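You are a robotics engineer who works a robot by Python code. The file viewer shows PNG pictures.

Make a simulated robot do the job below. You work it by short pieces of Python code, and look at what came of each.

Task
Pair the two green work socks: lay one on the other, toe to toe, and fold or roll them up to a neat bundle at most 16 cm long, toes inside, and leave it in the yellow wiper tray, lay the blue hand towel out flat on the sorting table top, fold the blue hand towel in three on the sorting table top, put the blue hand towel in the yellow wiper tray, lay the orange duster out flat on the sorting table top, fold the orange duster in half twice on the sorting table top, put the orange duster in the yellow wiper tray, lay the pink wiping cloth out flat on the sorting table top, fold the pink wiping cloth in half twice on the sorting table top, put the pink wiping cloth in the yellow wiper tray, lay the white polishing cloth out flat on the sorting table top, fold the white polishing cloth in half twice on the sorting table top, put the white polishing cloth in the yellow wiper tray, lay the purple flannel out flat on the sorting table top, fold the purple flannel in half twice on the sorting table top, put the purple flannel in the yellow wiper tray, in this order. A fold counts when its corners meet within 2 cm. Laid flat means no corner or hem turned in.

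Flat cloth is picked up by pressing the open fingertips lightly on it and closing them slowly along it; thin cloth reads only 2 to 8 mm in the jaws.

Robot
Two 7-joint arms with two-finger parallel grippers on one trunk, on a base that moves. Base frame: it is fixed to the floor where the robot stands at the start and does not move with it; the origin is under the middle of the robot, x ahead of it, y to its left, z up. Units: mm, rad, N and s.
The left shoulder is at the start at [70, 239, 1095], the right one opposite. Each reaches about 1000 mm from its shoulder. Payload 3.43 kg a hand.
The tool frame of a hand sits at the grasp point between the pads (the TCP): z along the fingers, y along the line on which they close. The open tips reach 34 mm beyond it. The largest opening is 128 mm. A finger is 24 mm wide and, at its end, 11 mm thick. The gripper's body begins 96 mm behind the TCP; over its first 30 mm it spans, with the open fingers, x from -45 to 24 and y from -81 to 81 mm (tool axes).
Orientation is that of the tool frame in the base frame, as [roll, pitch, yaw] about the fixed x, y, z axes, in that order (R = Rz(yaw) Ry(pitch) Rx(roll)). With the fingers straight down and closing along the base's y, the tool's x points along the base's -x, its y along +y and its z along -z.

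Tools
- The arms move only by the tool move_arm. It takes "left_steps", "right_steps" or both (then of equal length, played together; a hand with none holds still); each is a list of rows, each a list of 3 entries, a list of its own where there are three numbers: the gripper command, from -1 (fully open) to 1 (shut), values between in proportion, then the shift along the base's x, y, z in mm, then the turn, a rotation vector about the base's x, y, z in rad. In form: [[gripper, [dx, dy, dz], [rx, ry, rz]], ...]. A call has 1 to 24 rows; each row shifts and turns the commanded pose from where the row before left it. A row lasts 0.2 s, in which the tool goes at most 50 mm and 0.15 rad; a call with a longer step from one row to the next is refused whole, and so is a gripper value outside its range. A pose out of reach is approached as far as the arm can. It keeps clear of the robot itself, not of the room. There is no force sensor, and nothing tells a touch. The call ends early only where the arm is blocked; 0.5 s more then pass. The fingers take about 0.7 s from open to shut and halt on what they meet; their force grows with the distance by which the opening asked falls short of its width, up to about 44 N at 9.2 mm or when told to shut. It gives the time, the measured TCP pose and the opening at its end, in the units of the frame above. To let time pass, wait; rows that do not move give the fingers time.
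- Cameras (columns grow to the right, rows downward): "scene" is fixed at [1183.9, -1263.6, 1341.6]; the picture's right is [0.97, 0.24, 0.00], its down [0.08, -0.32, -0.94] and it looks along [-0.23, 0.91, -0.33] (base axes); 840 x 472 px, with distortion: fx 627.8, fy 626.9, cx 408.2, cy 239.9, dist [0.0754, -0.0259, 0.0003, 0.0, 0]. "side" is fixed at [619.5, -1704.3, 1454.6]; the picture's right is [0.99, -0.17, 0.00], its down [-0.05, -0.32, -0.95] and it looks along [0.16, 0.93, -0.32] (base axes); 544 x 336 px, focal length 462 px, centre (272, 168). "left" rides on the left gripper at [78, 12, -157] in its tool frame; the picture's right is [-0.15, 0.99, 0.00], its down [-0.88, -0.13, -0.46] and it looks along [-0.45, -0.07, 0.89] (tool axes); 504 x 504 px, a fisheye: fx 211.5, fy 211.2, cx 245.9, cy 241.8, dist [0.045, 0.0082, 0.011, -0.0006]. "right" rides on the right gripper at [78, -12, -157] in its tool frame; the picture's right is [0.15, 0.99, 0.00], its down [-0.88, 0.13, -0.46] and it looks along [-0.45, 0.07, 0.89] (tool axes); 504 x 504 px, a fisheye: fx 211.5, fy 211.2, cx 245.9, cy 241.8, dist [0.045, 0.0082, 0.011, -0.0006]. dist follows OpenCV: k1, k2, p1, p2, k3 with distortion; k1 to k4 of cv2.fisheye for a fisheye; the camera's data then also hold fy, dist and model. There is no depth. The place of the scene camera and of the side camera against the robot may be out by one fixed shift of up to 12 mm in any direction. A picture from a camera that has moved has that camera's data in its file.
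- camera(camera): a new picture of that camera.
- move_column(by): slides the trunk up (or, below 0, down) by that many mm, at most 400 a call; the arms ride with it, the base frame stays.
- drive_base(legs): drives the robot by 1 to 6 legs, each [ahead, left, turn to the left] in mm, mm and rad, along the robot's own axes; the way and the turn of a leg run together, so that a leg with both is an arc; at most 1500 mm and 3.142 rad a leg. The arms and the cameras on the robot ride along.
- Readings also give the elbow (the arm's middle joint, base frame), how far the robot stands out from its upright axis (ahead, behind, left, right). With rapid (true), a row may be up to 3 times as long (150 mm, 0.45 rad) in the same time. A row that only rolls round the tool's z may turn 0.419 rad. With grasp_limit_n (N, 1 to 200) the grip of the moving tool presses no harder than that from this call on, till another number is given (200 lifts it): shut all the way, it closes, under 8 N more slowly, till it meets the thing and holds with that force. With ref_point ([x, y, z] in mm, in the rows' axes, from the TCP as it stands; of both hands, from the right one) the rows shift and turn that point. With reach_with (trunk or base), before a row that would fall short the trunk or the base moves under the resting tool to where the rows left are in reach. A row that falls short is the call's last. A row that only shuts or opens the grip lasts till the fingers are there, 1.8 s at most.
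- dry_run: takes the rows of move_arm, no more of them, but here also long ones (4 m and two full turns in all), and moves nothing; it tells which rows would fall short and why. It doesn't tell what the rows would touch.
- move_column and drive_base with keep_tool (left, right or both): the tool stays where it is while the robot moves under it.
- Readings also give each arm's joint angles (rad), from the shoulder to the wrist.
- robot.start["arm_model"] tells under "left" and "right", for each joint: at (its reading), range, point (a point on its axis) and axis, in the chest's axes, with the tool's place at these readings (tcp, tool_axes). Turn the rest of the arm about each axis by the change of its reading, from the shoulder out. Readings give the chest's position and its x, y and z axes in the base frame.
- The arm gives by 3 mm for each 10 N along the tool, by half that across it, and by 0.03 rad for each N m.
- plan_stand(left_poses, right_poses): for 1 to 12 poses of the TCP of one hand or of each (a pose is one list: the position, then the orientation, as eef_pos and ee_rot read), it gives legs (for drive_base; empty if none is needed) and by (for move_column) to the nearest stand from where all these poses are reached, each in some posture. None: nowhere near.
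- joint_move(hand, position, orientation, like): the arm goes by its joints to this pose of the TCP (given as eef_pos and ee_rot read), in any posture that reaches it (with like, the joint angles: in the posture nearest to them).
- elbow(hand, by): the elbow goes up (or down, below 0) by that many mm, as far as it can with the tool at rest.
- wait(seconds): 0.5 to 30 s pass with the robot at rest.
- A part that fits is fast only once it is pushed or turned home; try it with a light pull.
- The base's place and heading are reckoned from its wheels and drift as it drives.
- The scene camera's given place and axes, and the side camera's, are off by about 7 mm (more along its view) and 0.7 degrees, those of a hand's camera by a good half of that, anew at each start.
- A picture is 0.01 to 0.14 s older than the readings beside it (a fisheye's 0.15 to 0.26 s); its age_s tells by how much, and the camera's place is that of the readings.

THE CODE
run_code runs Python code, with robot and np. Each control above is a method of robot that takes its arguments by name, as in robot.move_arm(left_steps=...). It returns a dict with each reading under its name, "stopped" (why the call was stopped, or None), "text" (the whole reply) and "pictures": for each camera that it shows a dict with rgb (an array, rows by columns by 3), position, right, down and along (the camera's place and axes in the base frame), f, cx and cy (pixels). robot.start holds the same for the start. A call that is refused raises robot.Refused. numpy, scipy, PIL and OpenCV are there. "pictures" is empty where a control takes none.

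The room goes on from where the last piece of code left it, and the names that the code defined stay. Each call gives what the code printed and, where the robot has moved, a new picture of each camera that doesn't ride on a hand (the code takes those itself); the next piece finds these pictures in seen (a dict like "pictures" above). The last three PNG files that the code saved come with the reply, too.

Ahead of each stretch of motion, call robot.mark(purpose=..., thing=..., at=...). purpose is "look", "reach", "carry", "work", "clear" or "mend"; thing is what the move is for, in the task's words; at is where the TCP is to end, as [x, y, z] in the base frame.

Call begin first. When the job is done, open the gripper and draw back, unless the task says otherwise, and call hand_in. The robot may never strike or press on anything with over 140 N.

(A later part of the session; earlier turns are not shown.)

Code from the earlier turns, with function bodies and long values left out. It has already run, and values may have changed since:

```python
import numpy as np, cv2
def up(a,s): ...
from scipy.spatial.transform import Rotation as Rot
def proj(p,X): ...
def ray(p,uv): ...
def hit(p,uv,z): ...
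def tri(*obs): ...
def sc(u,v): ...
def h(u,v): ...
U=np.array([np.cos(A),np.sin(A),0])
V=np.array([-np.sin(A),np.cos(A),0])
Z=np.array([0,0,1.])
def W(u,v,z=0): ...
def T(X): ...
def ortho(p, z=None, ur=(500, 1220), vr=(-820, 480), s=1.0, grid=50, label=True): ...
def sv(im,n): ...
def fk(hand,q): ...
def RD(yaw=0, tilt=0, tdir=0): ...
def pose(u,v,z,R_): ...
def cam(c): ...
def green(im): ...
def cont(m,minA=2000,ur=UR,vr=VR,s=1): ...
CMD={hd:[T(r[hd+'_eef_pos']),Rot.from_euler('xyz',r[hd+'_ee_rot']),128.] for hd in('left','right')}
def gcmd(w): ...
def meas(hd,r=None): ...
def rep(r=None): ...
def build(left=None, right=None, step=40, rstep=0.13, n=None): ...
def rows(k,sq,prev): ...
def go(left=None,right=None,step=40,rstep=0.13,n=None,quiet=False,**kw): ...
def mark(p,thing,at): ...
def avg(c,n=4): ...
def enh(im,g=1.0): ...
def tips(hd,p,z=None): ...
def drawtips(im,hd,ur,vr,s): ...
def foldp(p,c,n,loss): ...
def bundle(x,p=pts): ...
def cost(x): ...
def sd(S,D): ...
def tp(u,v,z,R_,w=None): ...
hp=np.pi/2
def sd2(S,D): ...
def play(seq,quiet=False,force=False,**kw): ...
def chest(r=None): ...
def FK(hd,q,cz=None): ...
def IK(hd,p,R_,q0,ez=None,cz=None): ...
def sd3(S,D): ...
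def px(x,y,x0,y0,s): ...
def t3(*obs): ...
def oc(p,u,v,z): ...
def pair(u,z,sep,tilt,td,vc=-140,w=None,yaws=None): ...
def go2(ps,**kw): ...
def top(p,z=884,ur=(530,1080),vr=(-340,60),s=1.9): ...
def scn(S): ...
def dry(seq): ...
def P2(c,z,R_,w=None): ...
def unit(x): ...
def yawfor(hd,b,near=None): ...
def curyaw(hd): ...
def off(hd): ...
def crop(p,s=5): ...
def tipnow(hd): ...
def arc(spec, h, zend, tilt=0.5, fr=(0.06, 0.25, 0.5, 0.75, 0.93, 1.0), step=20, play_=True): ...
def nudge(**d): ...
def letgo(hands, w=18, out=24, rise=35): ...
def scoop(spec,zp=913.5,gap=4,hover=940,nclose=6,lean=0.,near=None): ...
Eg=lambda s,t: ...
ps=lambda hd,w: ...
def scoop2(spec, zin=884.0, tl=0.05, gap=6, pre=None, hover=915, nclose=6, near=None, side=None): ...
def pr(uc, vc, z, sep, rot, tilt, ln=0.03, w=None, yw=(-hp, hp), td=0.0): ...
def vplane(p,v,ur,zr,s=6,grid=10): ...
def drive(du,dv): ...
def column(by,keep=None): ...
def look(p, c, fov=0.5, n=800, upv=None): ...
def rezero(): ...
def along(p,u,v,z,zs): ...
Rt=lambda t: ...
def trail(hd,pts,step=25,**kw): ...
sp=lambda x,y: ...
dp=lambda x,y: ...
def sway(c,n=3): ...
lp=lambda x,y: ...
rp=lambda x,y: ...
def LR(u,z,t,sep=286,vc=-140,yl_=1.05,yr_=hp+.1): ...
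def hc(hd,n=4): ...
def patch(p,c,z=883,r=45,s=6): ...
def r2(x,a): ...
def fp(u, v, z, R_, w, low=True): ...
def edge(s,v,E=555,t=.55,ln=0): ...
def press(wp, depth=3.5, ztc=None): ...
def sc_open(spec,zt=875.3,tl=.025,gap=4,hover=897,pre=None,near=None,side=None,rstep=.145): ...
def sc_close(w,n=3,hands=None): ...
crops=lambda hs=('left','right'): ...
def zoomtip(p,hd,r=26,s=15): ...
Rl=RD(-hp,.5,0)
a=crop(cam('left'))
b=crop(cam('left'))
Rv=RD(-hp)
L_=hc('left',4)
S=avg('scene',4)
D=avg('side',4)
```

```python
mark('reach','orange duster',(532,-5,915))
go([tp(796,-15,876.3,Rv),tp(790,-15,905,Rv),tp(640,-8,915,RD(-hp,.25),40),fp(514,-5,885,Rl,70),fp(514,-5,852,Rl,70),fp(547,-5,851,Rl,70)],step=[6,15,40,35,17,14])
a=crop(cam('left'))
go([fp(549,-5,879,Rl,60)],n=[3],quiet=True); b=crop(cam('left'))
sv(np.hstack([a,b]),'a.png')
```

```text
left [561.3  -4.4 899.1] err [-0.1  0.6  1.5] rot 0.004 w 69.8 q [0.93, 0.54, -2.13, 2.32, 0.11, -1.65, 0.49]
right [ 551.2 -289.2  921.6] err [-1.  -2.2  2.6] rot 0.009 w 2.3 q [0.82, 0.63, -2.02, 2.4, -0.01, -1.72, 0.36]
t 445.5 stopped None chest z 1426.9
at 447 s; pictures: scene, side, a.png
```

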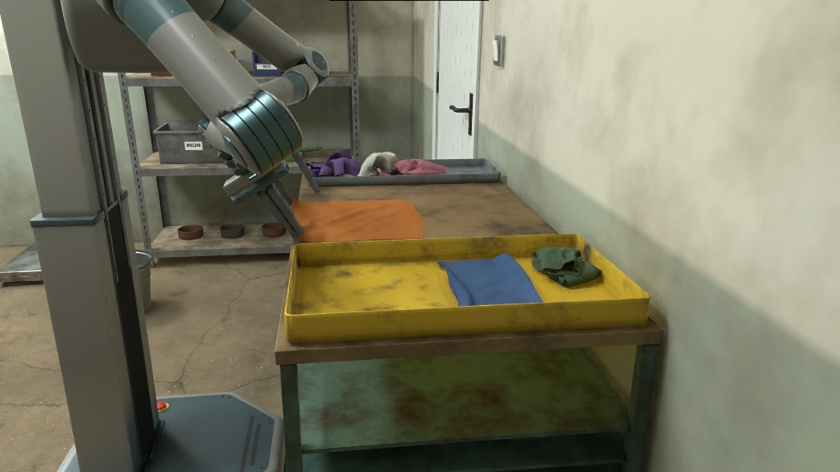

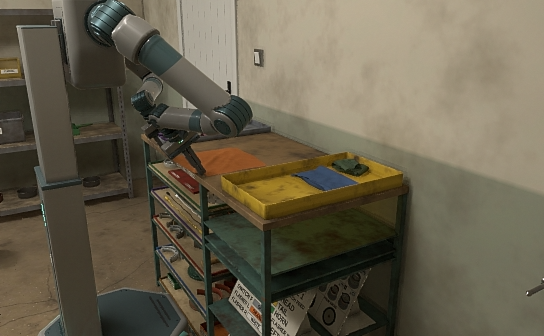

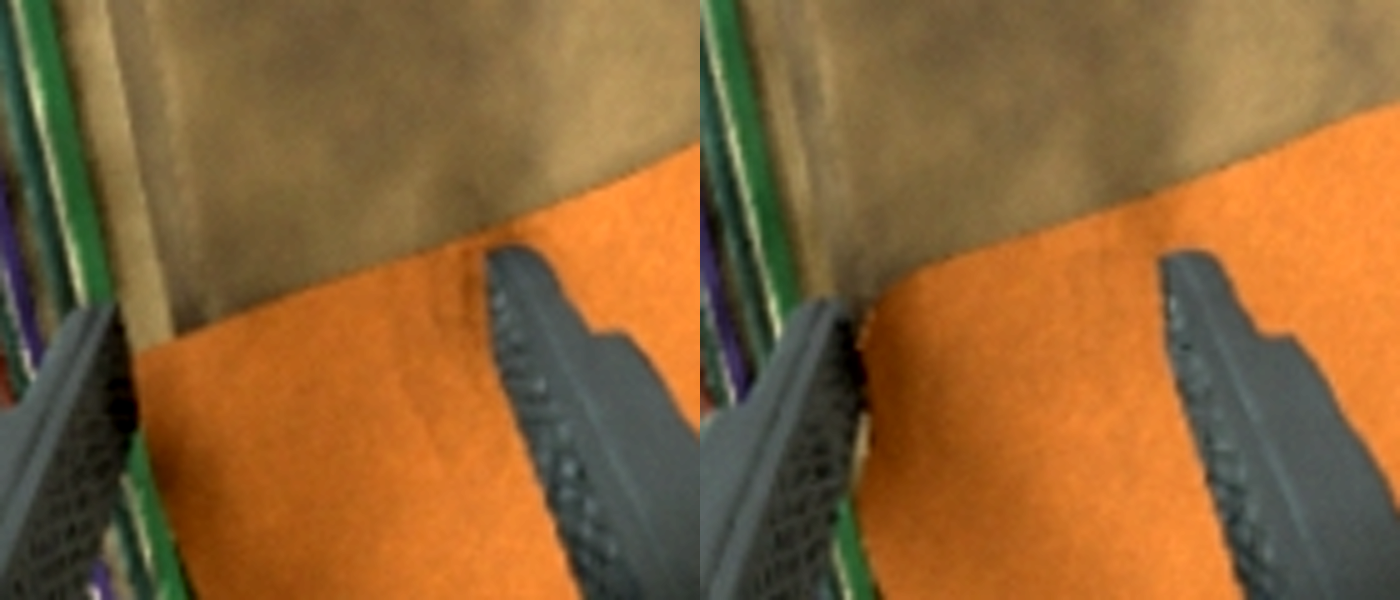

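```python
go([fp(550,-5,884,Rl,0)],n=[6]); a=crops()
L0,R0=hc('left',4),hc('right',4)
sv(np.vstack([a,cv2.resize(np.hstack([top(L0,882,(700,900),(-140,60),3),top(R0,882,(700,900),(-360,-160),3)]),(1400,700))]),'a.png')
```

```text
left [533.3  -6.1 917.1] err [-0.4 -1.1  3.3] rot 0.014 w 1.8 q [0.9, 0.52, -2.15, 2.4, 0.06, -1.77, 0.51]
right [ 551.2 -289.3  921.5] err [-1.  -2.3  2.5] rot 0.009 w 2.3 q [0.82, 0.63, -2.02, 2.4, -0.01, -1.71, 0.36]
t 448.4 stopped None chest z 1429.1
at 448 s; pictures: scene, side, a.png
```

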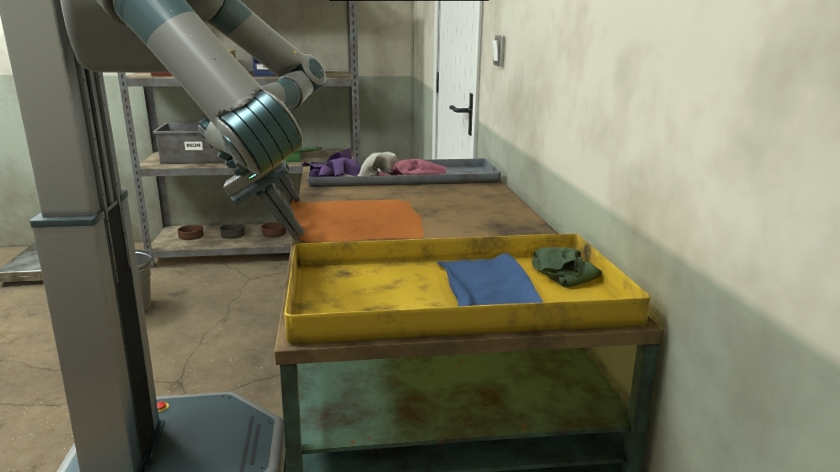

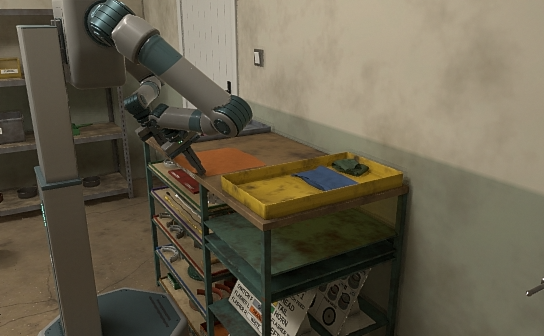

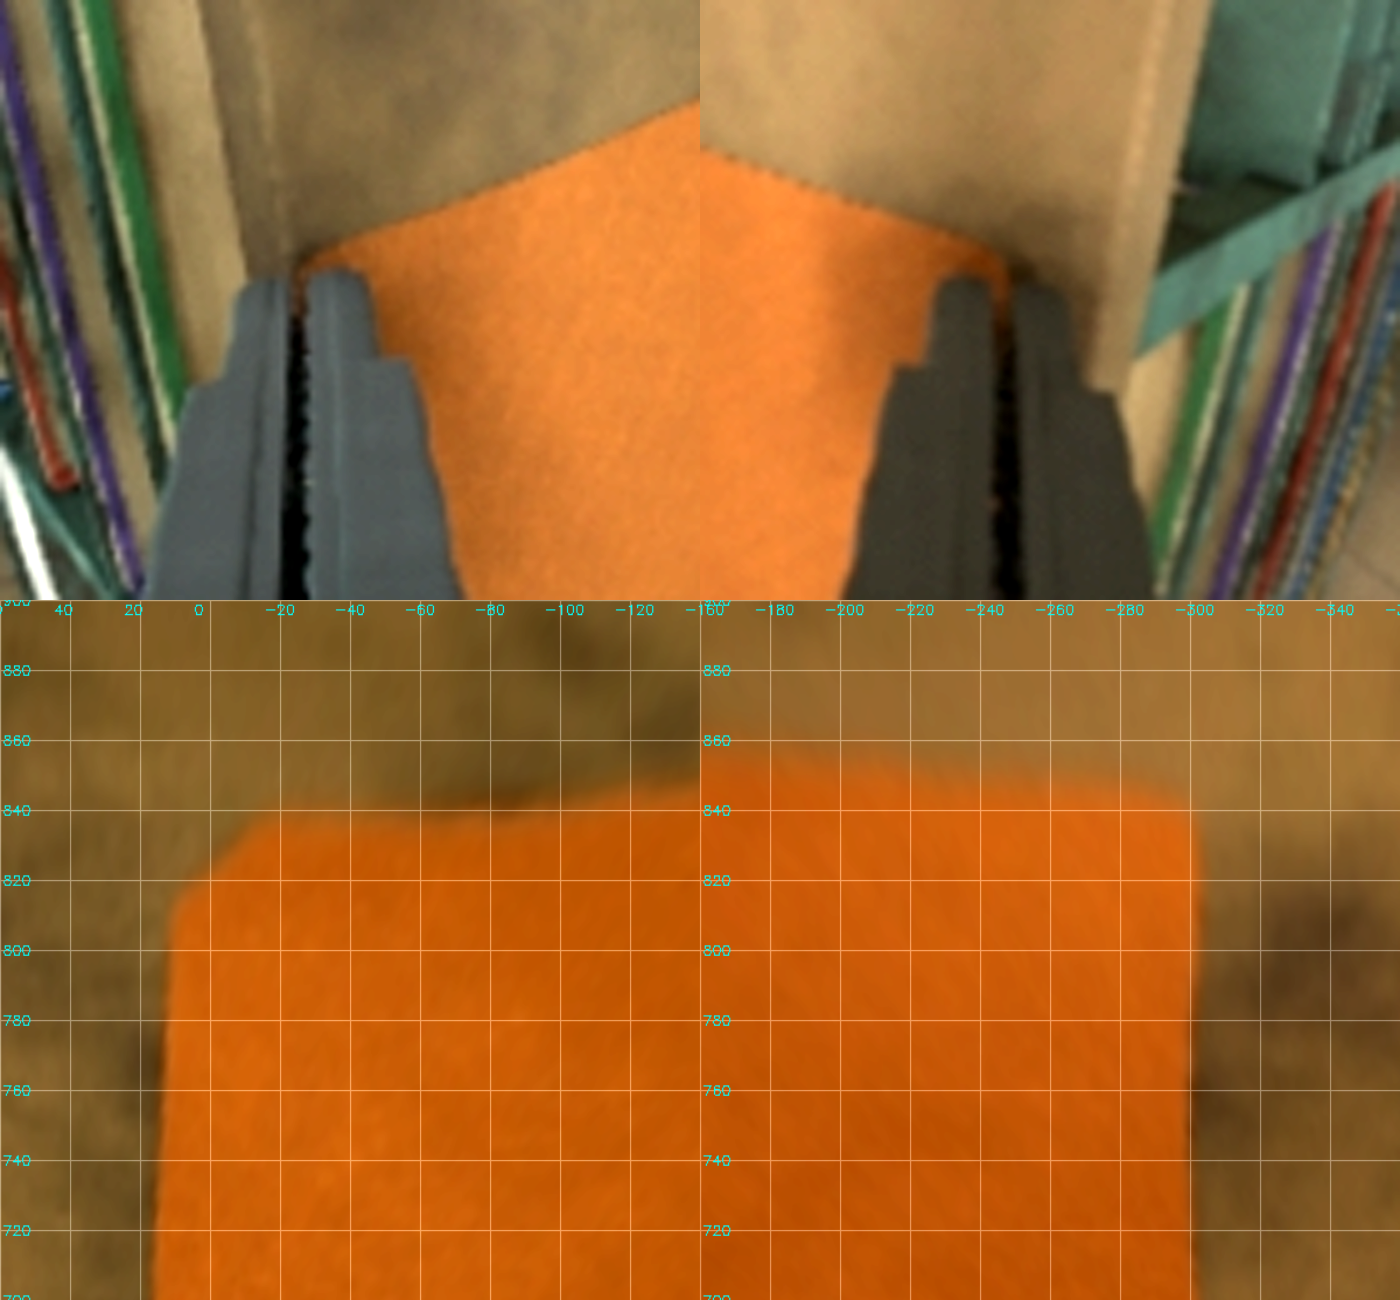

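```python
S=avg('scene',12);R0=hc('right',12);L0=hc('left',12)
g_=lambda im:(255*np.clip(im/np.percentile(im,80),0,1)**.6).astype(np.uint8)
def zt_(p,hd,r,s):
    q=proj(p,W(*tipnow(hd))+[0,0,6]).round().astype(int); return g_(up(p['rgb'][q[1]-r:q[1]+r,q[0]-r:q[0]+r],s).astype(float))
sv(np.hstack([vplane(S,-302,(530,610),(870,940),8),cv2.resize(zt_(R0,'right',26,10),(560,560)),cv2.resize(zt_(L0,'left',26,10),(560,560))]),'a.png'); print(tipnow('right'))
```

```text
[ 570. -287.  890.]
at 448 s; pictures: a.png
```

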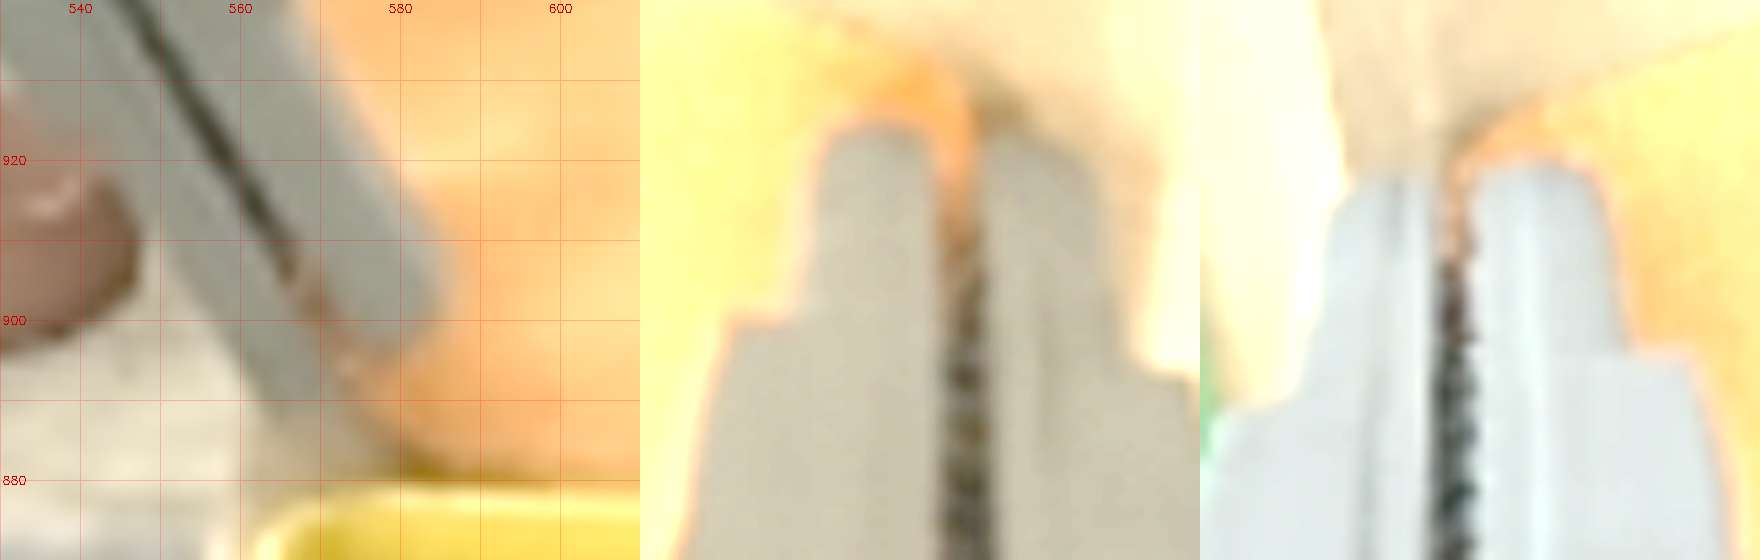

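```python
def arc2(spec,h,zend,fr=(.06,.25,.5,.75,.93,1.0),step=20,play_=True,gs=None):
    wp={}
    for hd,(e,R1) in spec.items():
        s=tipnow(hd); R0_=CMD[hd][1]; e=np.array(e,float)+off(hd)[:2]*.7; rv=(R1*R0_.inv()).as_rotvec(); wp[hd]=[]
        for i,f in enumerate(fr):
            c=s[:2]+(e-s[:2])*f; z=s[2]+(zend-s[2])*f+h*(4*f*(1-f))**.75
            wp[hd].append(tp(c[0],c[1],z,Rot.from_rotvec(rv*(gs[i] if gs else f))*R0_))
    sq=build(**wp,step=step,rstep=.145)
    return play(sq) if play_ else sq
mark('work','orange duster',(840,-147,925))
arc2({'left':((822,-7),RD(-hp,.42,np.pi)),'right':((824,-288),RD(hp,.42,np.pi))},88,896,gs=(.2,.45,.6,.8,.96,1))
L_,R_=hc('left',4),hc('right',4);S=avg('scene',3)
sv(np.hstack([top(L_,882,(660,900),(-120,60),3.5),top(R_,882,(660,900),(-350,-170),3.5)]),'a.png'); sv(scn(S),'b.png'); print(tipnow('left')-off('left'),tipnow('right')-off('right'))
```

```text
left [834.1  -5.8 927.6] err [-2.   0.4  0.6] rot 0.008 w 1.7 q [1.23, 0.27, -1.74, 0.97, 1.71, -1.48, -0.88]
right [ 836.7 -287.7  929.7] err [-1.9 -1.3  2.7] rot 0.007 w 2.3 q [1.18, 0.29, -1.61, 0.95, 1.61, -1.56, -0.91]
t 453.1 stopped None chest z 1427.7
[820.27969871  -5.81215389 896.55497603] [ 822.84830932 -287.72313672  898.65497603]
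at 453 s; pictures: scene, side, a.png, b.png
```

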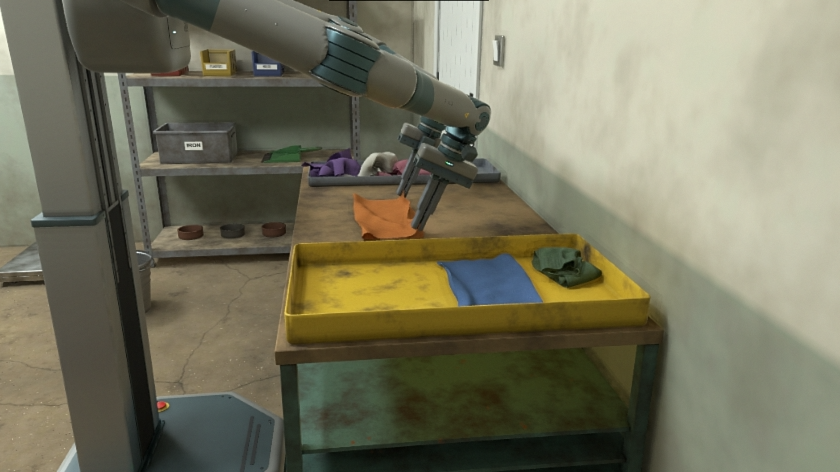

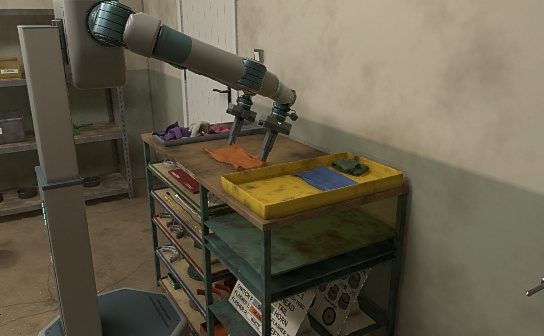

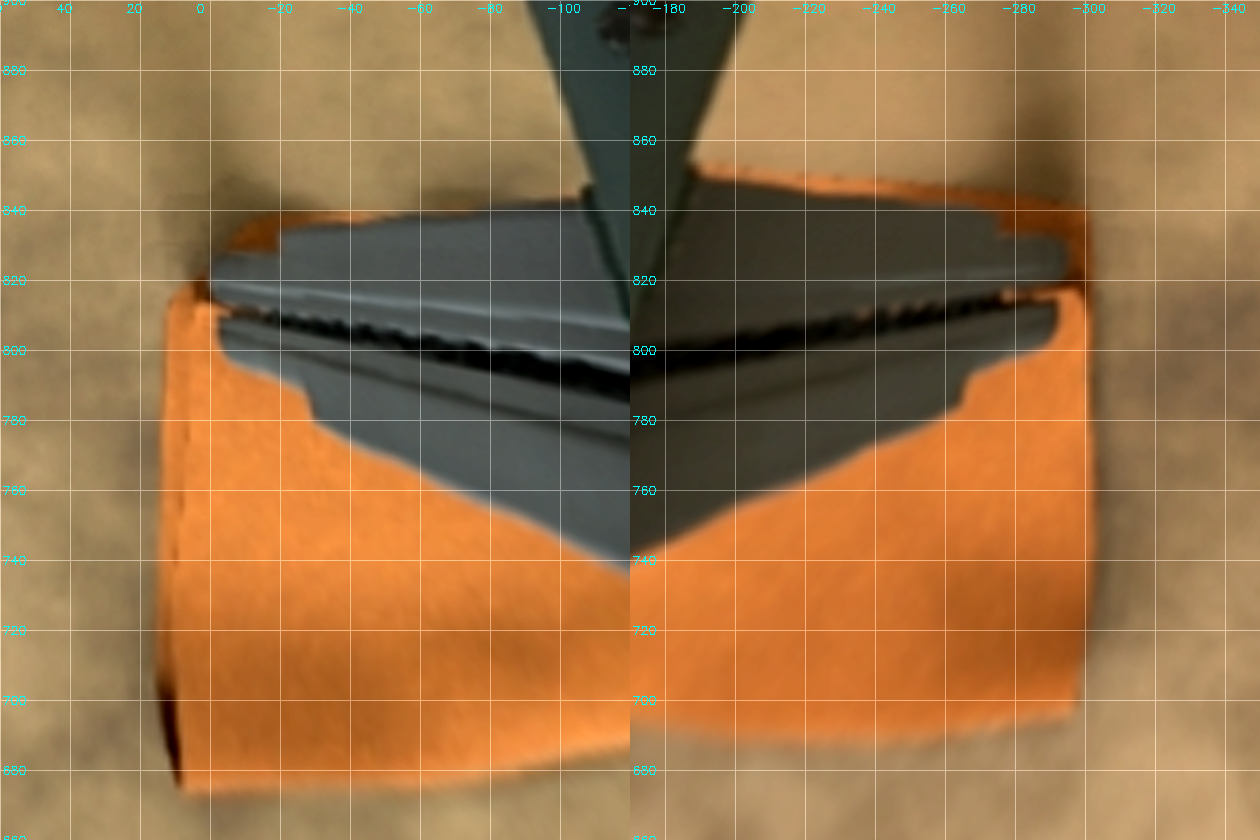

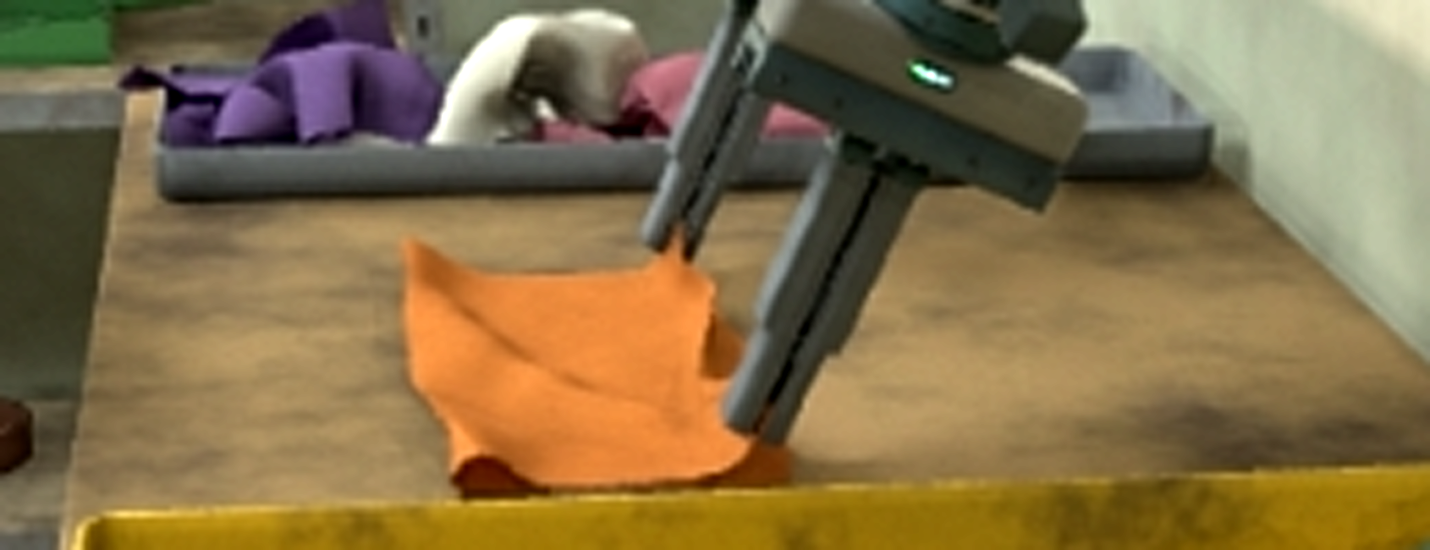

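```python
def two(uc,vc,z,sep,rot,tilt,yw=(-hp,hp),ln=(0,0),w=None):
    # hands on a line turned by rot (0: side by side); tilt about that line, positive = tips toward the turned +u; ln: lean of each toward the other
    n=np.array([-np.sin(rot),np.cos(rot)]); out=[]
    for s,y,l in zip((1,-1),yw,ln):
        R_=RD(y+rot,tilt,rot); d=-s*(n[0]*U+n[1]*V); R_=Rot.from_rotvec(np.cross(-Z,d)*l)*R_
        c=np.array([uc,vc])+s*n*sep/2; out.append(tp(c[0],c[1],z,R_,w))
    return out
sp_=283
path=[two(790,-147,980,sp_,0,-.25),two(740,-147,1100,sp_,0,0),two(745,-147,1205,sp_,0,0),two(740,-150,1205,sp_,.8,0),two(694,-130,1205,sp_,hp,0)]
lay=[two(694,-150,1180,sp_,hp,0.1),two(694,-230,1110,sp_,hp,.1),two(694,-300,1030,sp_,hp,.05),two(694,-250,985,sp_,hp,-.15),two(694,-180,945,sp_,hp,-.35),two(694,-146,896,sp_,hp,-.45)]
print(dry(build([p[0] for p in path+lay],[p[1] for p in path+lay],30,.145)))
```

```text
every row is in reach
at 453 s; pictures: scene, side
```

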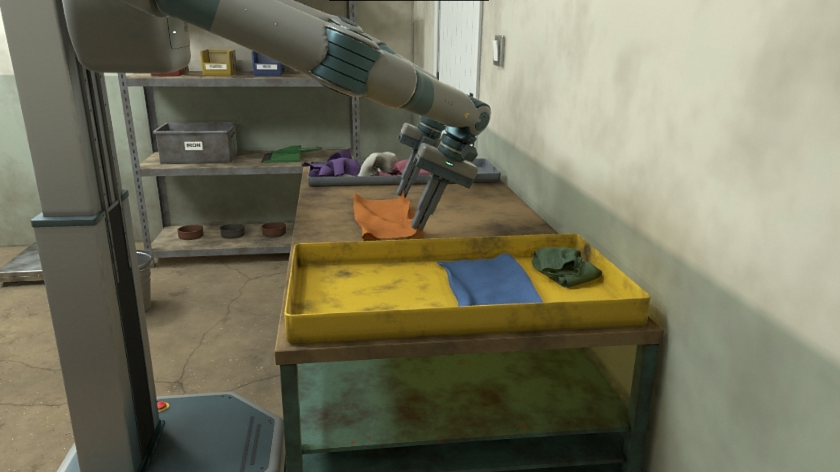

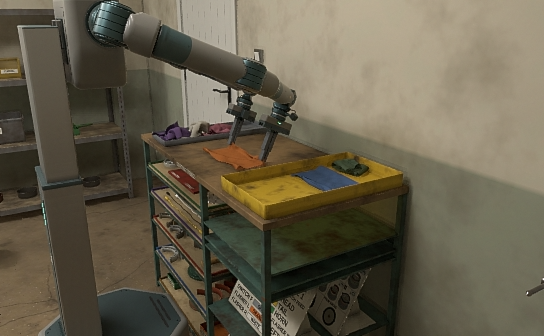

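```python
mark('mend','orange duster',(694,-130,1239))
go2(path,step=30,rstep=.145); robot.wait(seconds=1.)
S=avg('scene',3);D=avg('side',3);L_,R_=hc('left',3),hc('right',3)
sv(np.hstack([enh(up(S['rgb'][50:245,270:450],4.4)),cv2.resize(enh(D['rgb'][55:180,160:275]),(790,858),interpolation=cv2.INTER_CUBIC)]),'b.png')
sv(np.hstack([up(L_['rgb'][100:300,150:350],4),up(R_['rgb'][100:300,150:350],4)]),'a.png')
```

```text
left [ 550.5 -129.4 1238.6] err [-2.   0.6 -0.4] rot 0.005 w 1.7 q [1.82, 0.24, -1.63, 2.38, 1.74, -1.4, 2.12]
right [ 834.2 -130.2 1241.6] err [-1.3 -0.2  2.6] rot 0.009 w 2.3 q [1.6, 0.22, -1.47, 1.51, 1.6, -1.68, -1.85]
t 459.9 stopped None chest z 1425.9
at 462 s; pictures: scene, side, b.png, a.png
```

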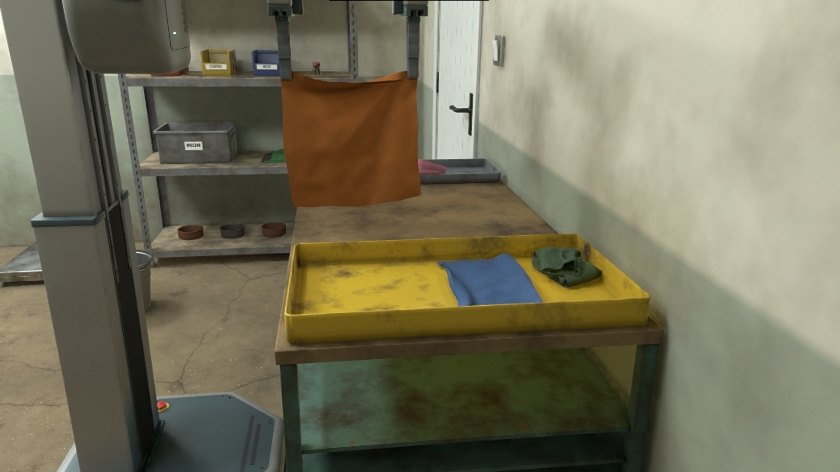

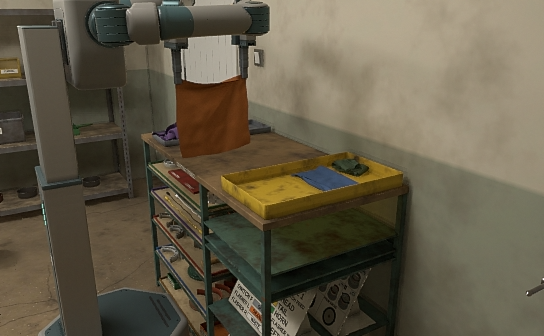

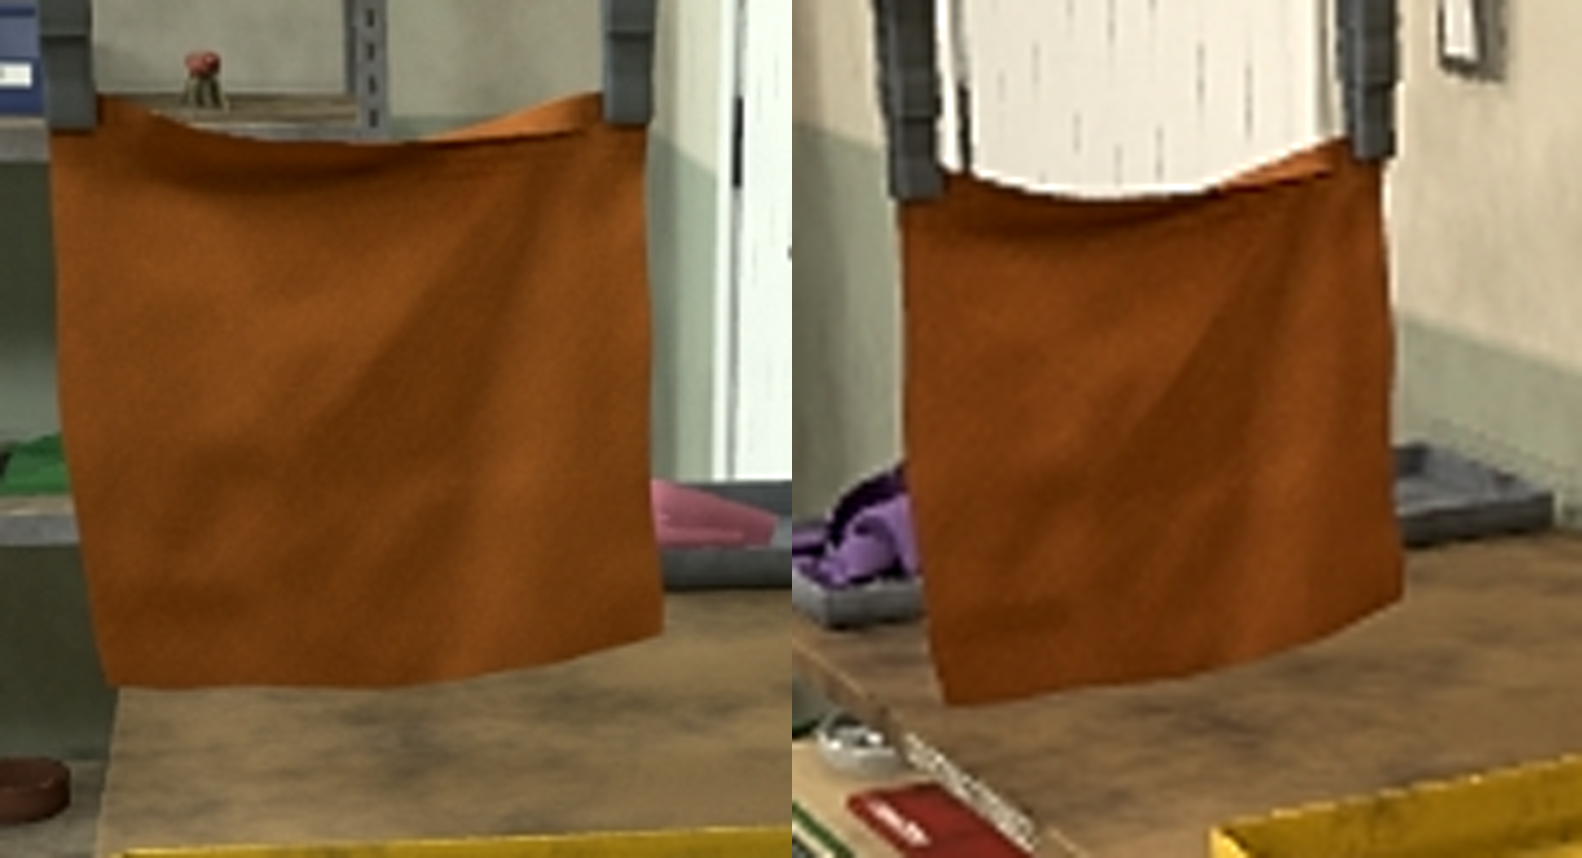

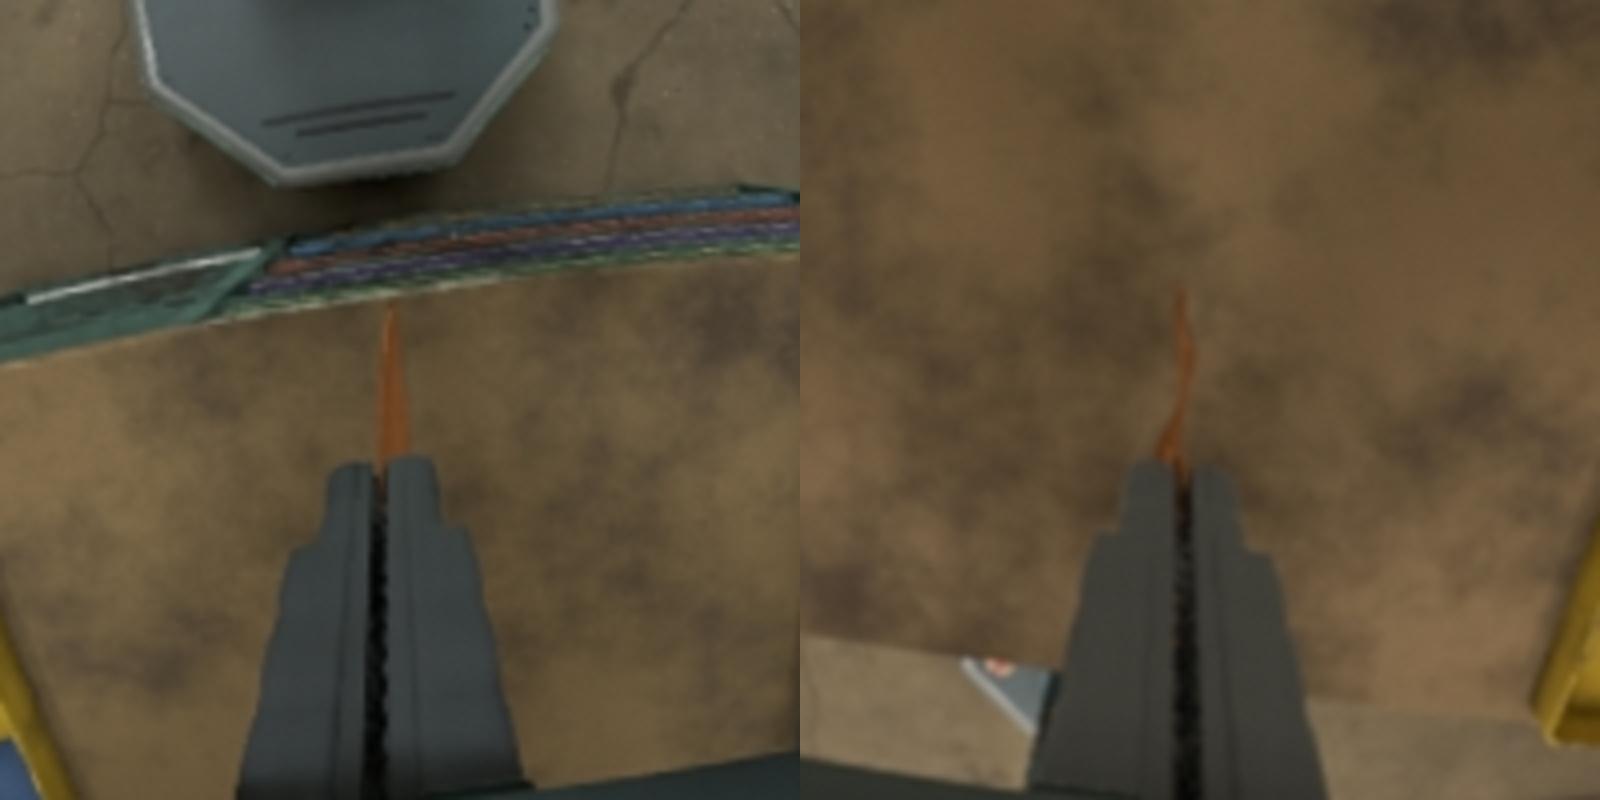

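```python
def onv(p,q,v):
    d=ray(p,np.array(q,float)); o=p['position']; t=(v-o@V)/(d@V); return T(o+t*d).round(1)
for n_,q in dict(ltip=(73,130),tl=(50,135),ml=(60,420),bl=(108,686),bm=(380,688),br=(663,632),rtip=(627,124),tr=(645,130)).items(): print(n_,onv(S,px(*q,270,50,4.4),-130))
print(onv(L_,px(391,303,150,100,4),-130), [x for x in along(L_,*T(L_['position']+400*ray(L_,np.array(px(391,303,150,100,4)))),[905,915])])
```

```text
ltip [ 560.7 -130.  1207.6]
tl [ 549.1 -130.  1205.2]
ml [ 543.8 -130.  1059.9]
bl [ 559.5 -130.   913.3]
bm [ 707.5 -130.   906.7]
br [ 865.9 -130.   933.3]
rtip [ 845.  -130.  1208.2]
tr [ 854.5 -130.  1205.1]
[ 599.3 -130.   611.5] [array([ 552.3, -125.5,  905. ]), array([ 550.7, -125.3,  915. ])]
at 462 s; pictures: none, as the robot has not moved
```

```python
def dz(p,l=0,r=0): return [(p[0][0]+[0,0,l],)+tuple(p[0][1:]),(p[1][0]+[0,0,r],)+tuple(p[1][1:])]
mark('work','orange duster',(690,-140,927))
sp_=286
lay=[dz(two(682,-138,1190,sp_,hp,0.),r=-14),dz(two(682,-165,1168,sp_,hp,0.05),r=-14),dz(two(686,-235,1105,sp_,hp,.05),r=-14),dz(two(690,-318,1030,sp_,hp,.0),r=-14)]
go2(lay,step=[15,25,28,28])
S=avg('scene',3);D=avg('side',3);L_,R_=hc('left',3),hc('right',3)
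sv(np.hstack([top(L_,882,(500,700),(-340,-100),3.2),top(R_,882,(700,900),(-340,-100),3.2)]),'a.png')
sv(np.hstack([enh(up(S['rgb'][130:255,270:450],4.4)),cv2.resize(enh(D['rgb'][105:185,175:290]),(790,550),interpolation=cv2.INTER_CUBIC)]),'b.png')
```

```text
left [ 544.8 -318.  1064.1] err [-2.2 -0.   0.1] rot 0.006 w 1.7 q [1.52, -0.23, -1.88, 1.89, 1.42, -1.31, 2.15]
right [ 830.  -320.  1052.8] err [-3.  -2.   2.8] rot 0.007 w 2.3 q [1.35, 0.6, -1.6, 1.67, 1.37, -1.44, -2.06]
t 465.0 stopped None chest z 1427.1
at 465 s; pictures: scene, side, a.png, b.png
```

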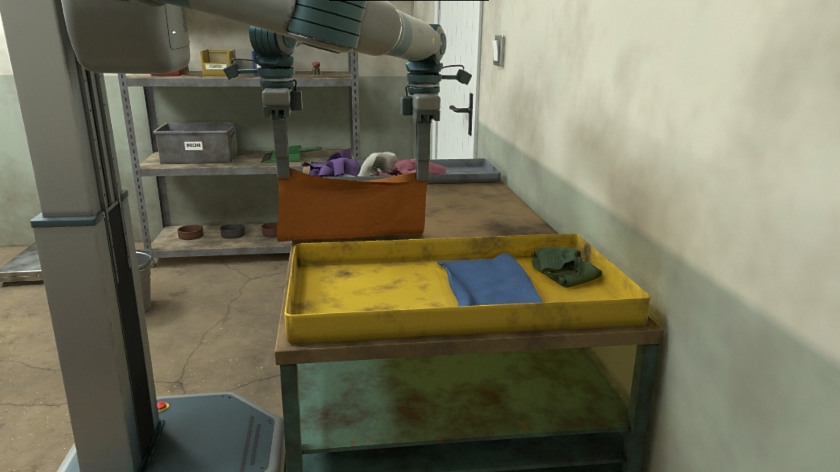

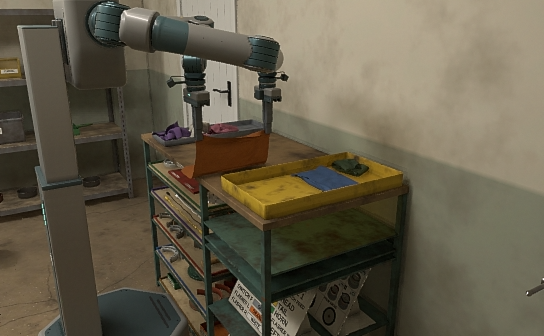

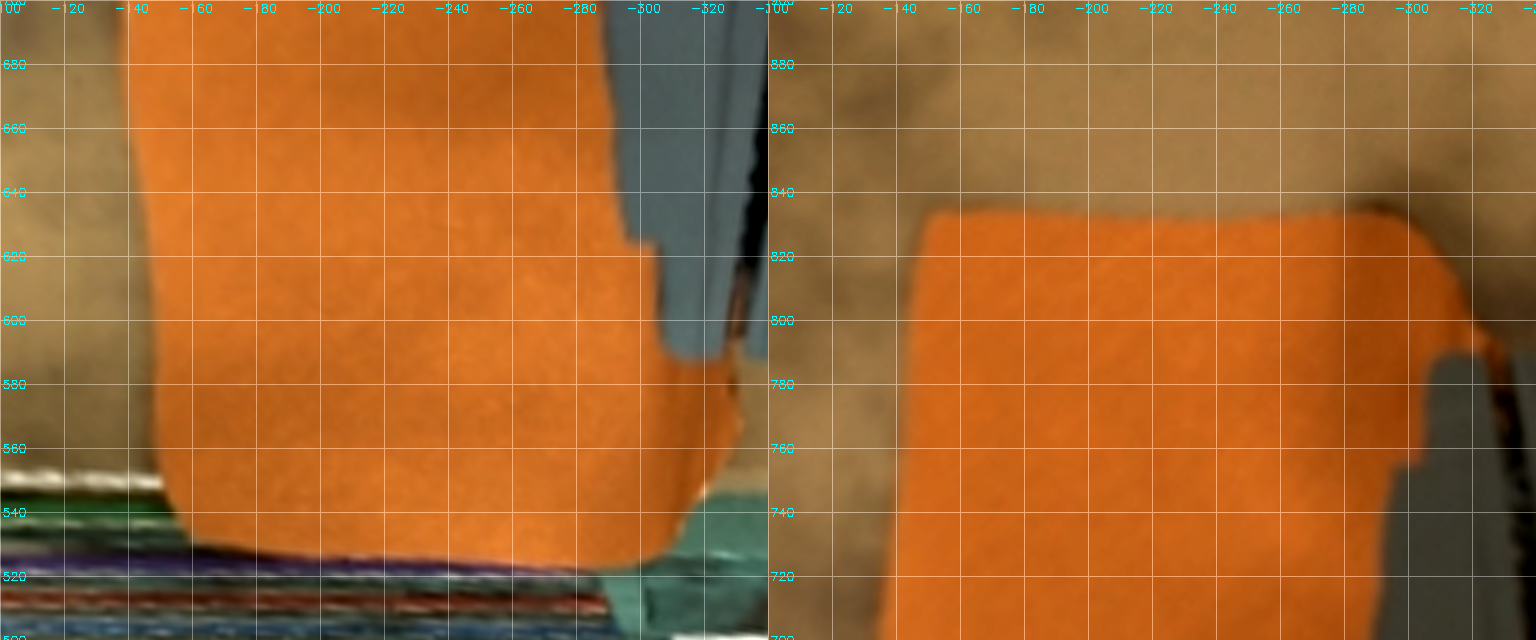

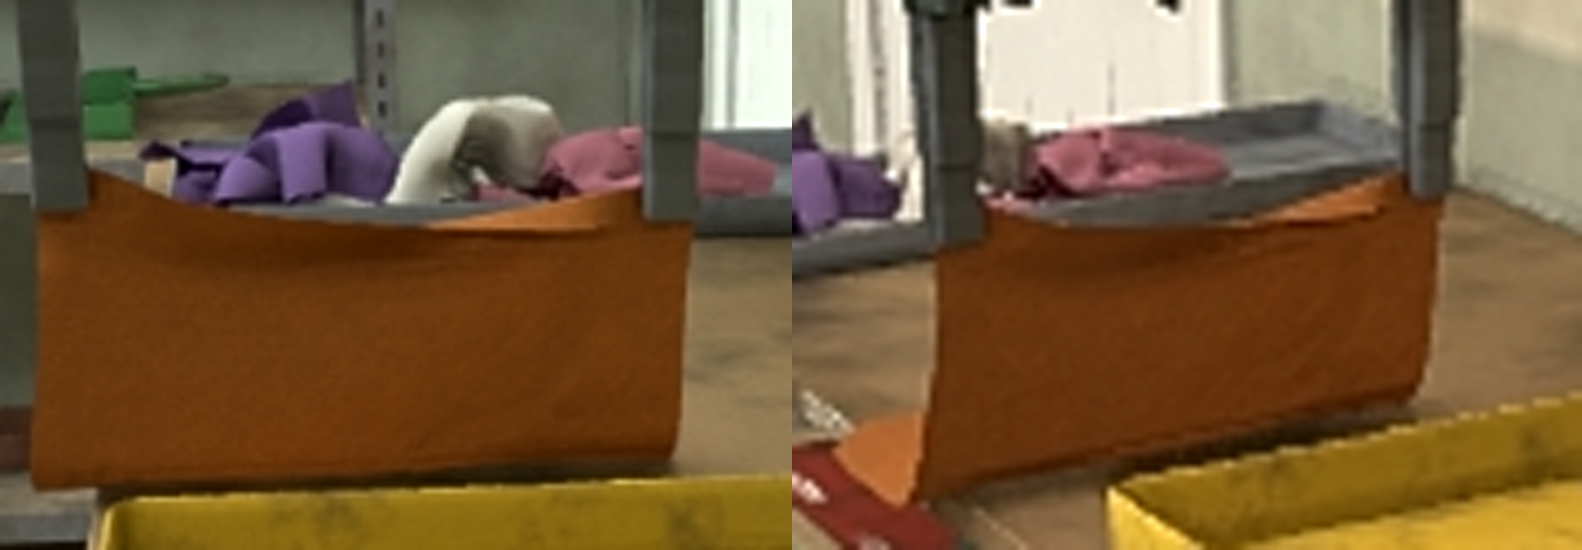

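```python
lay=[dz(two(698,-225,1125,sp_,hp,0.),r=-14),dz(two(697,-150,1192,sp_,hp,0.),r=-14),dz(two(696,-172,1168,sp_,hp,0.05),r=-14),dz(two(699,-240,1105,sp_,hp,.05),r=-14),dz(two(701,-320,1030,sp_,hp,.0),r=-14)]
go2(lay,step=[32,28,22,28,28])
S=avg('scene',3);D=avg('side',3);L_,R_=hc('left',3),hc('right',3)
sv(np.hstack([top(L_,882,(500,700),(-340,-100),3.2),top(R_,882,(700,900),(-340,-100),3.2)]),'a.png')
```

```text
left [ 557.4 -318.3 1067.2] err [-0.6  1.7  3.2] rot 0.008 w 1.7 q [1.54, -0.22, -1.88, 1.87, 1.44, -1.29, 2.11]
right [ 841.8 -321.6 1051.2] err [-2.2 -1.6  1.2] rot 0.006 w 2.3 q [1.35, 0.59, -1.59, 1.63, 1.37, -1.44, -2.09]
t 469.8 stopped None chest z 1424.0
at 470 s; pictures: scene, side, a.png
```

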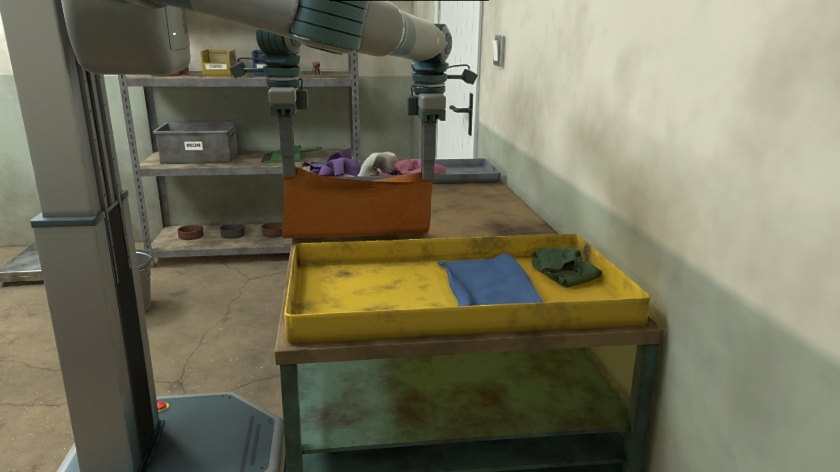

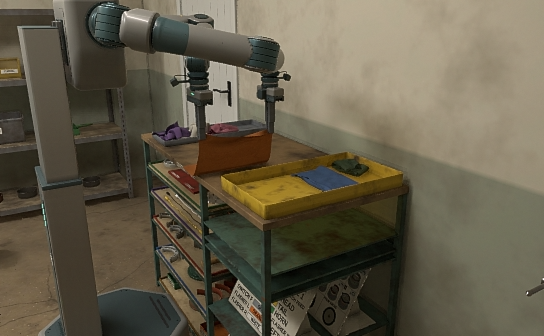

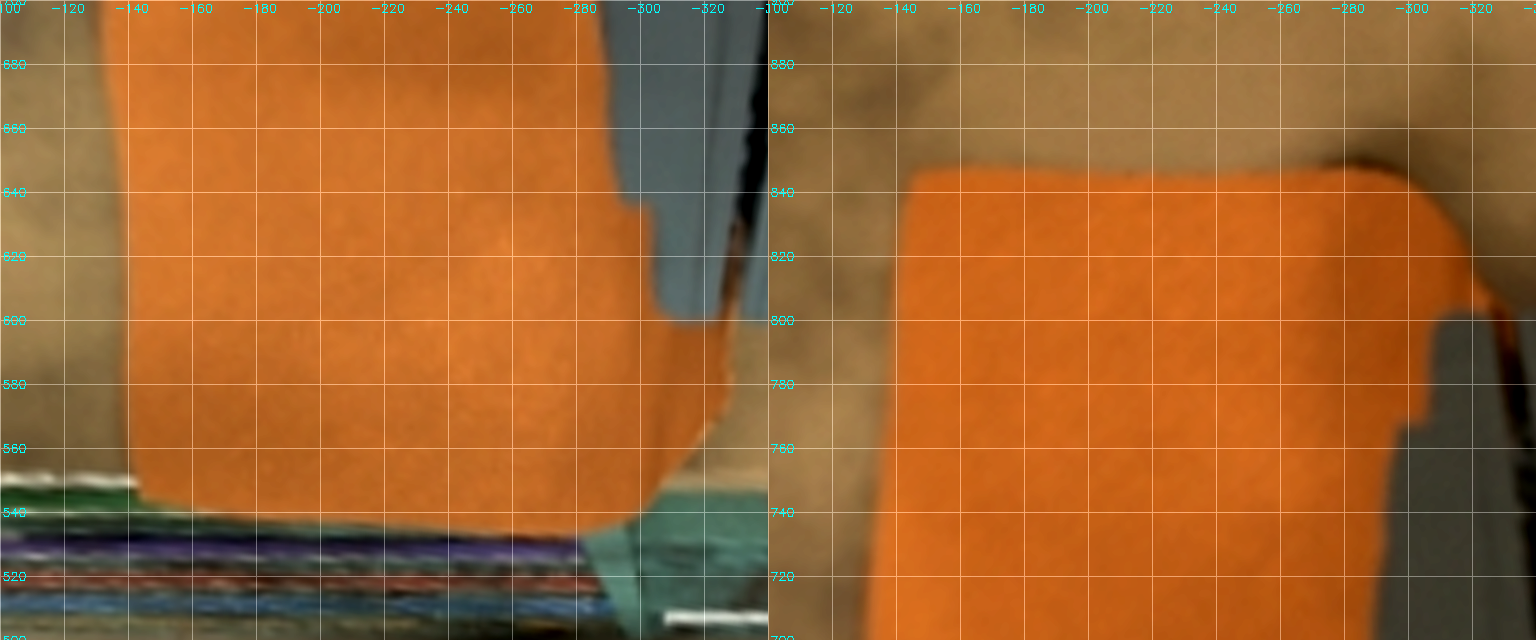

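```python
def pp(vl,vr,z,t,ul=554.5,ur=840): return tp(ul,vl,z,RD(0,t,-hp)),tp(ur,vr,z,RD(np.pi,t,-hp))
go2([pp(-275,-283,1000,.15),pp(-222,-236,965,.3),pp(-178,-195,924,.42),pp(-163,-180,895,.5)],step=[25,25,22,12])
S=avg('scene',3);D=avg('side',3);L_,R_=hc('left',3),hc('right',3)
sv(np.hstack([top(L_,882,(500,680),(-320,-100),3.6),top(R_,882,(720,900),(-320,-100),3.6)]),'a.png')
sv(np.hstack([enh(up(S['rgb'][180:255,270:450],5)),cv2.resize(enh(D['rgb'][130:185,175:290]),(790,375),interpolation=cv2.INTER_CUBIC)]),'b.png'); print(tipnow('left')-off('left'),tipnow('right')-off('right'))
```

```text
left [ 554.  -146.2  927.4] err [-0.5  0.5  2.6] rot 0.008 w 1.7 q [1.19, 0.46, -2.13, 2.18, 0.57, -0.8, 2.09]
right [ 838.7 -163.6  926.9] err [-1.3  0.1  2.1] rot 0.010 w 2.3 q [1.21, -0.07, -1.84, 0.98, 1.18, -1.64, -1.98]
t 473.4 stopped None chest z 1427.1
[ 553.9883984  -162.49384861  897.5621929 ] [ 838.74499996 -179.91704767  897.0621929 ]
at 473 s; pictures: scene, side, a.png, b.png
```

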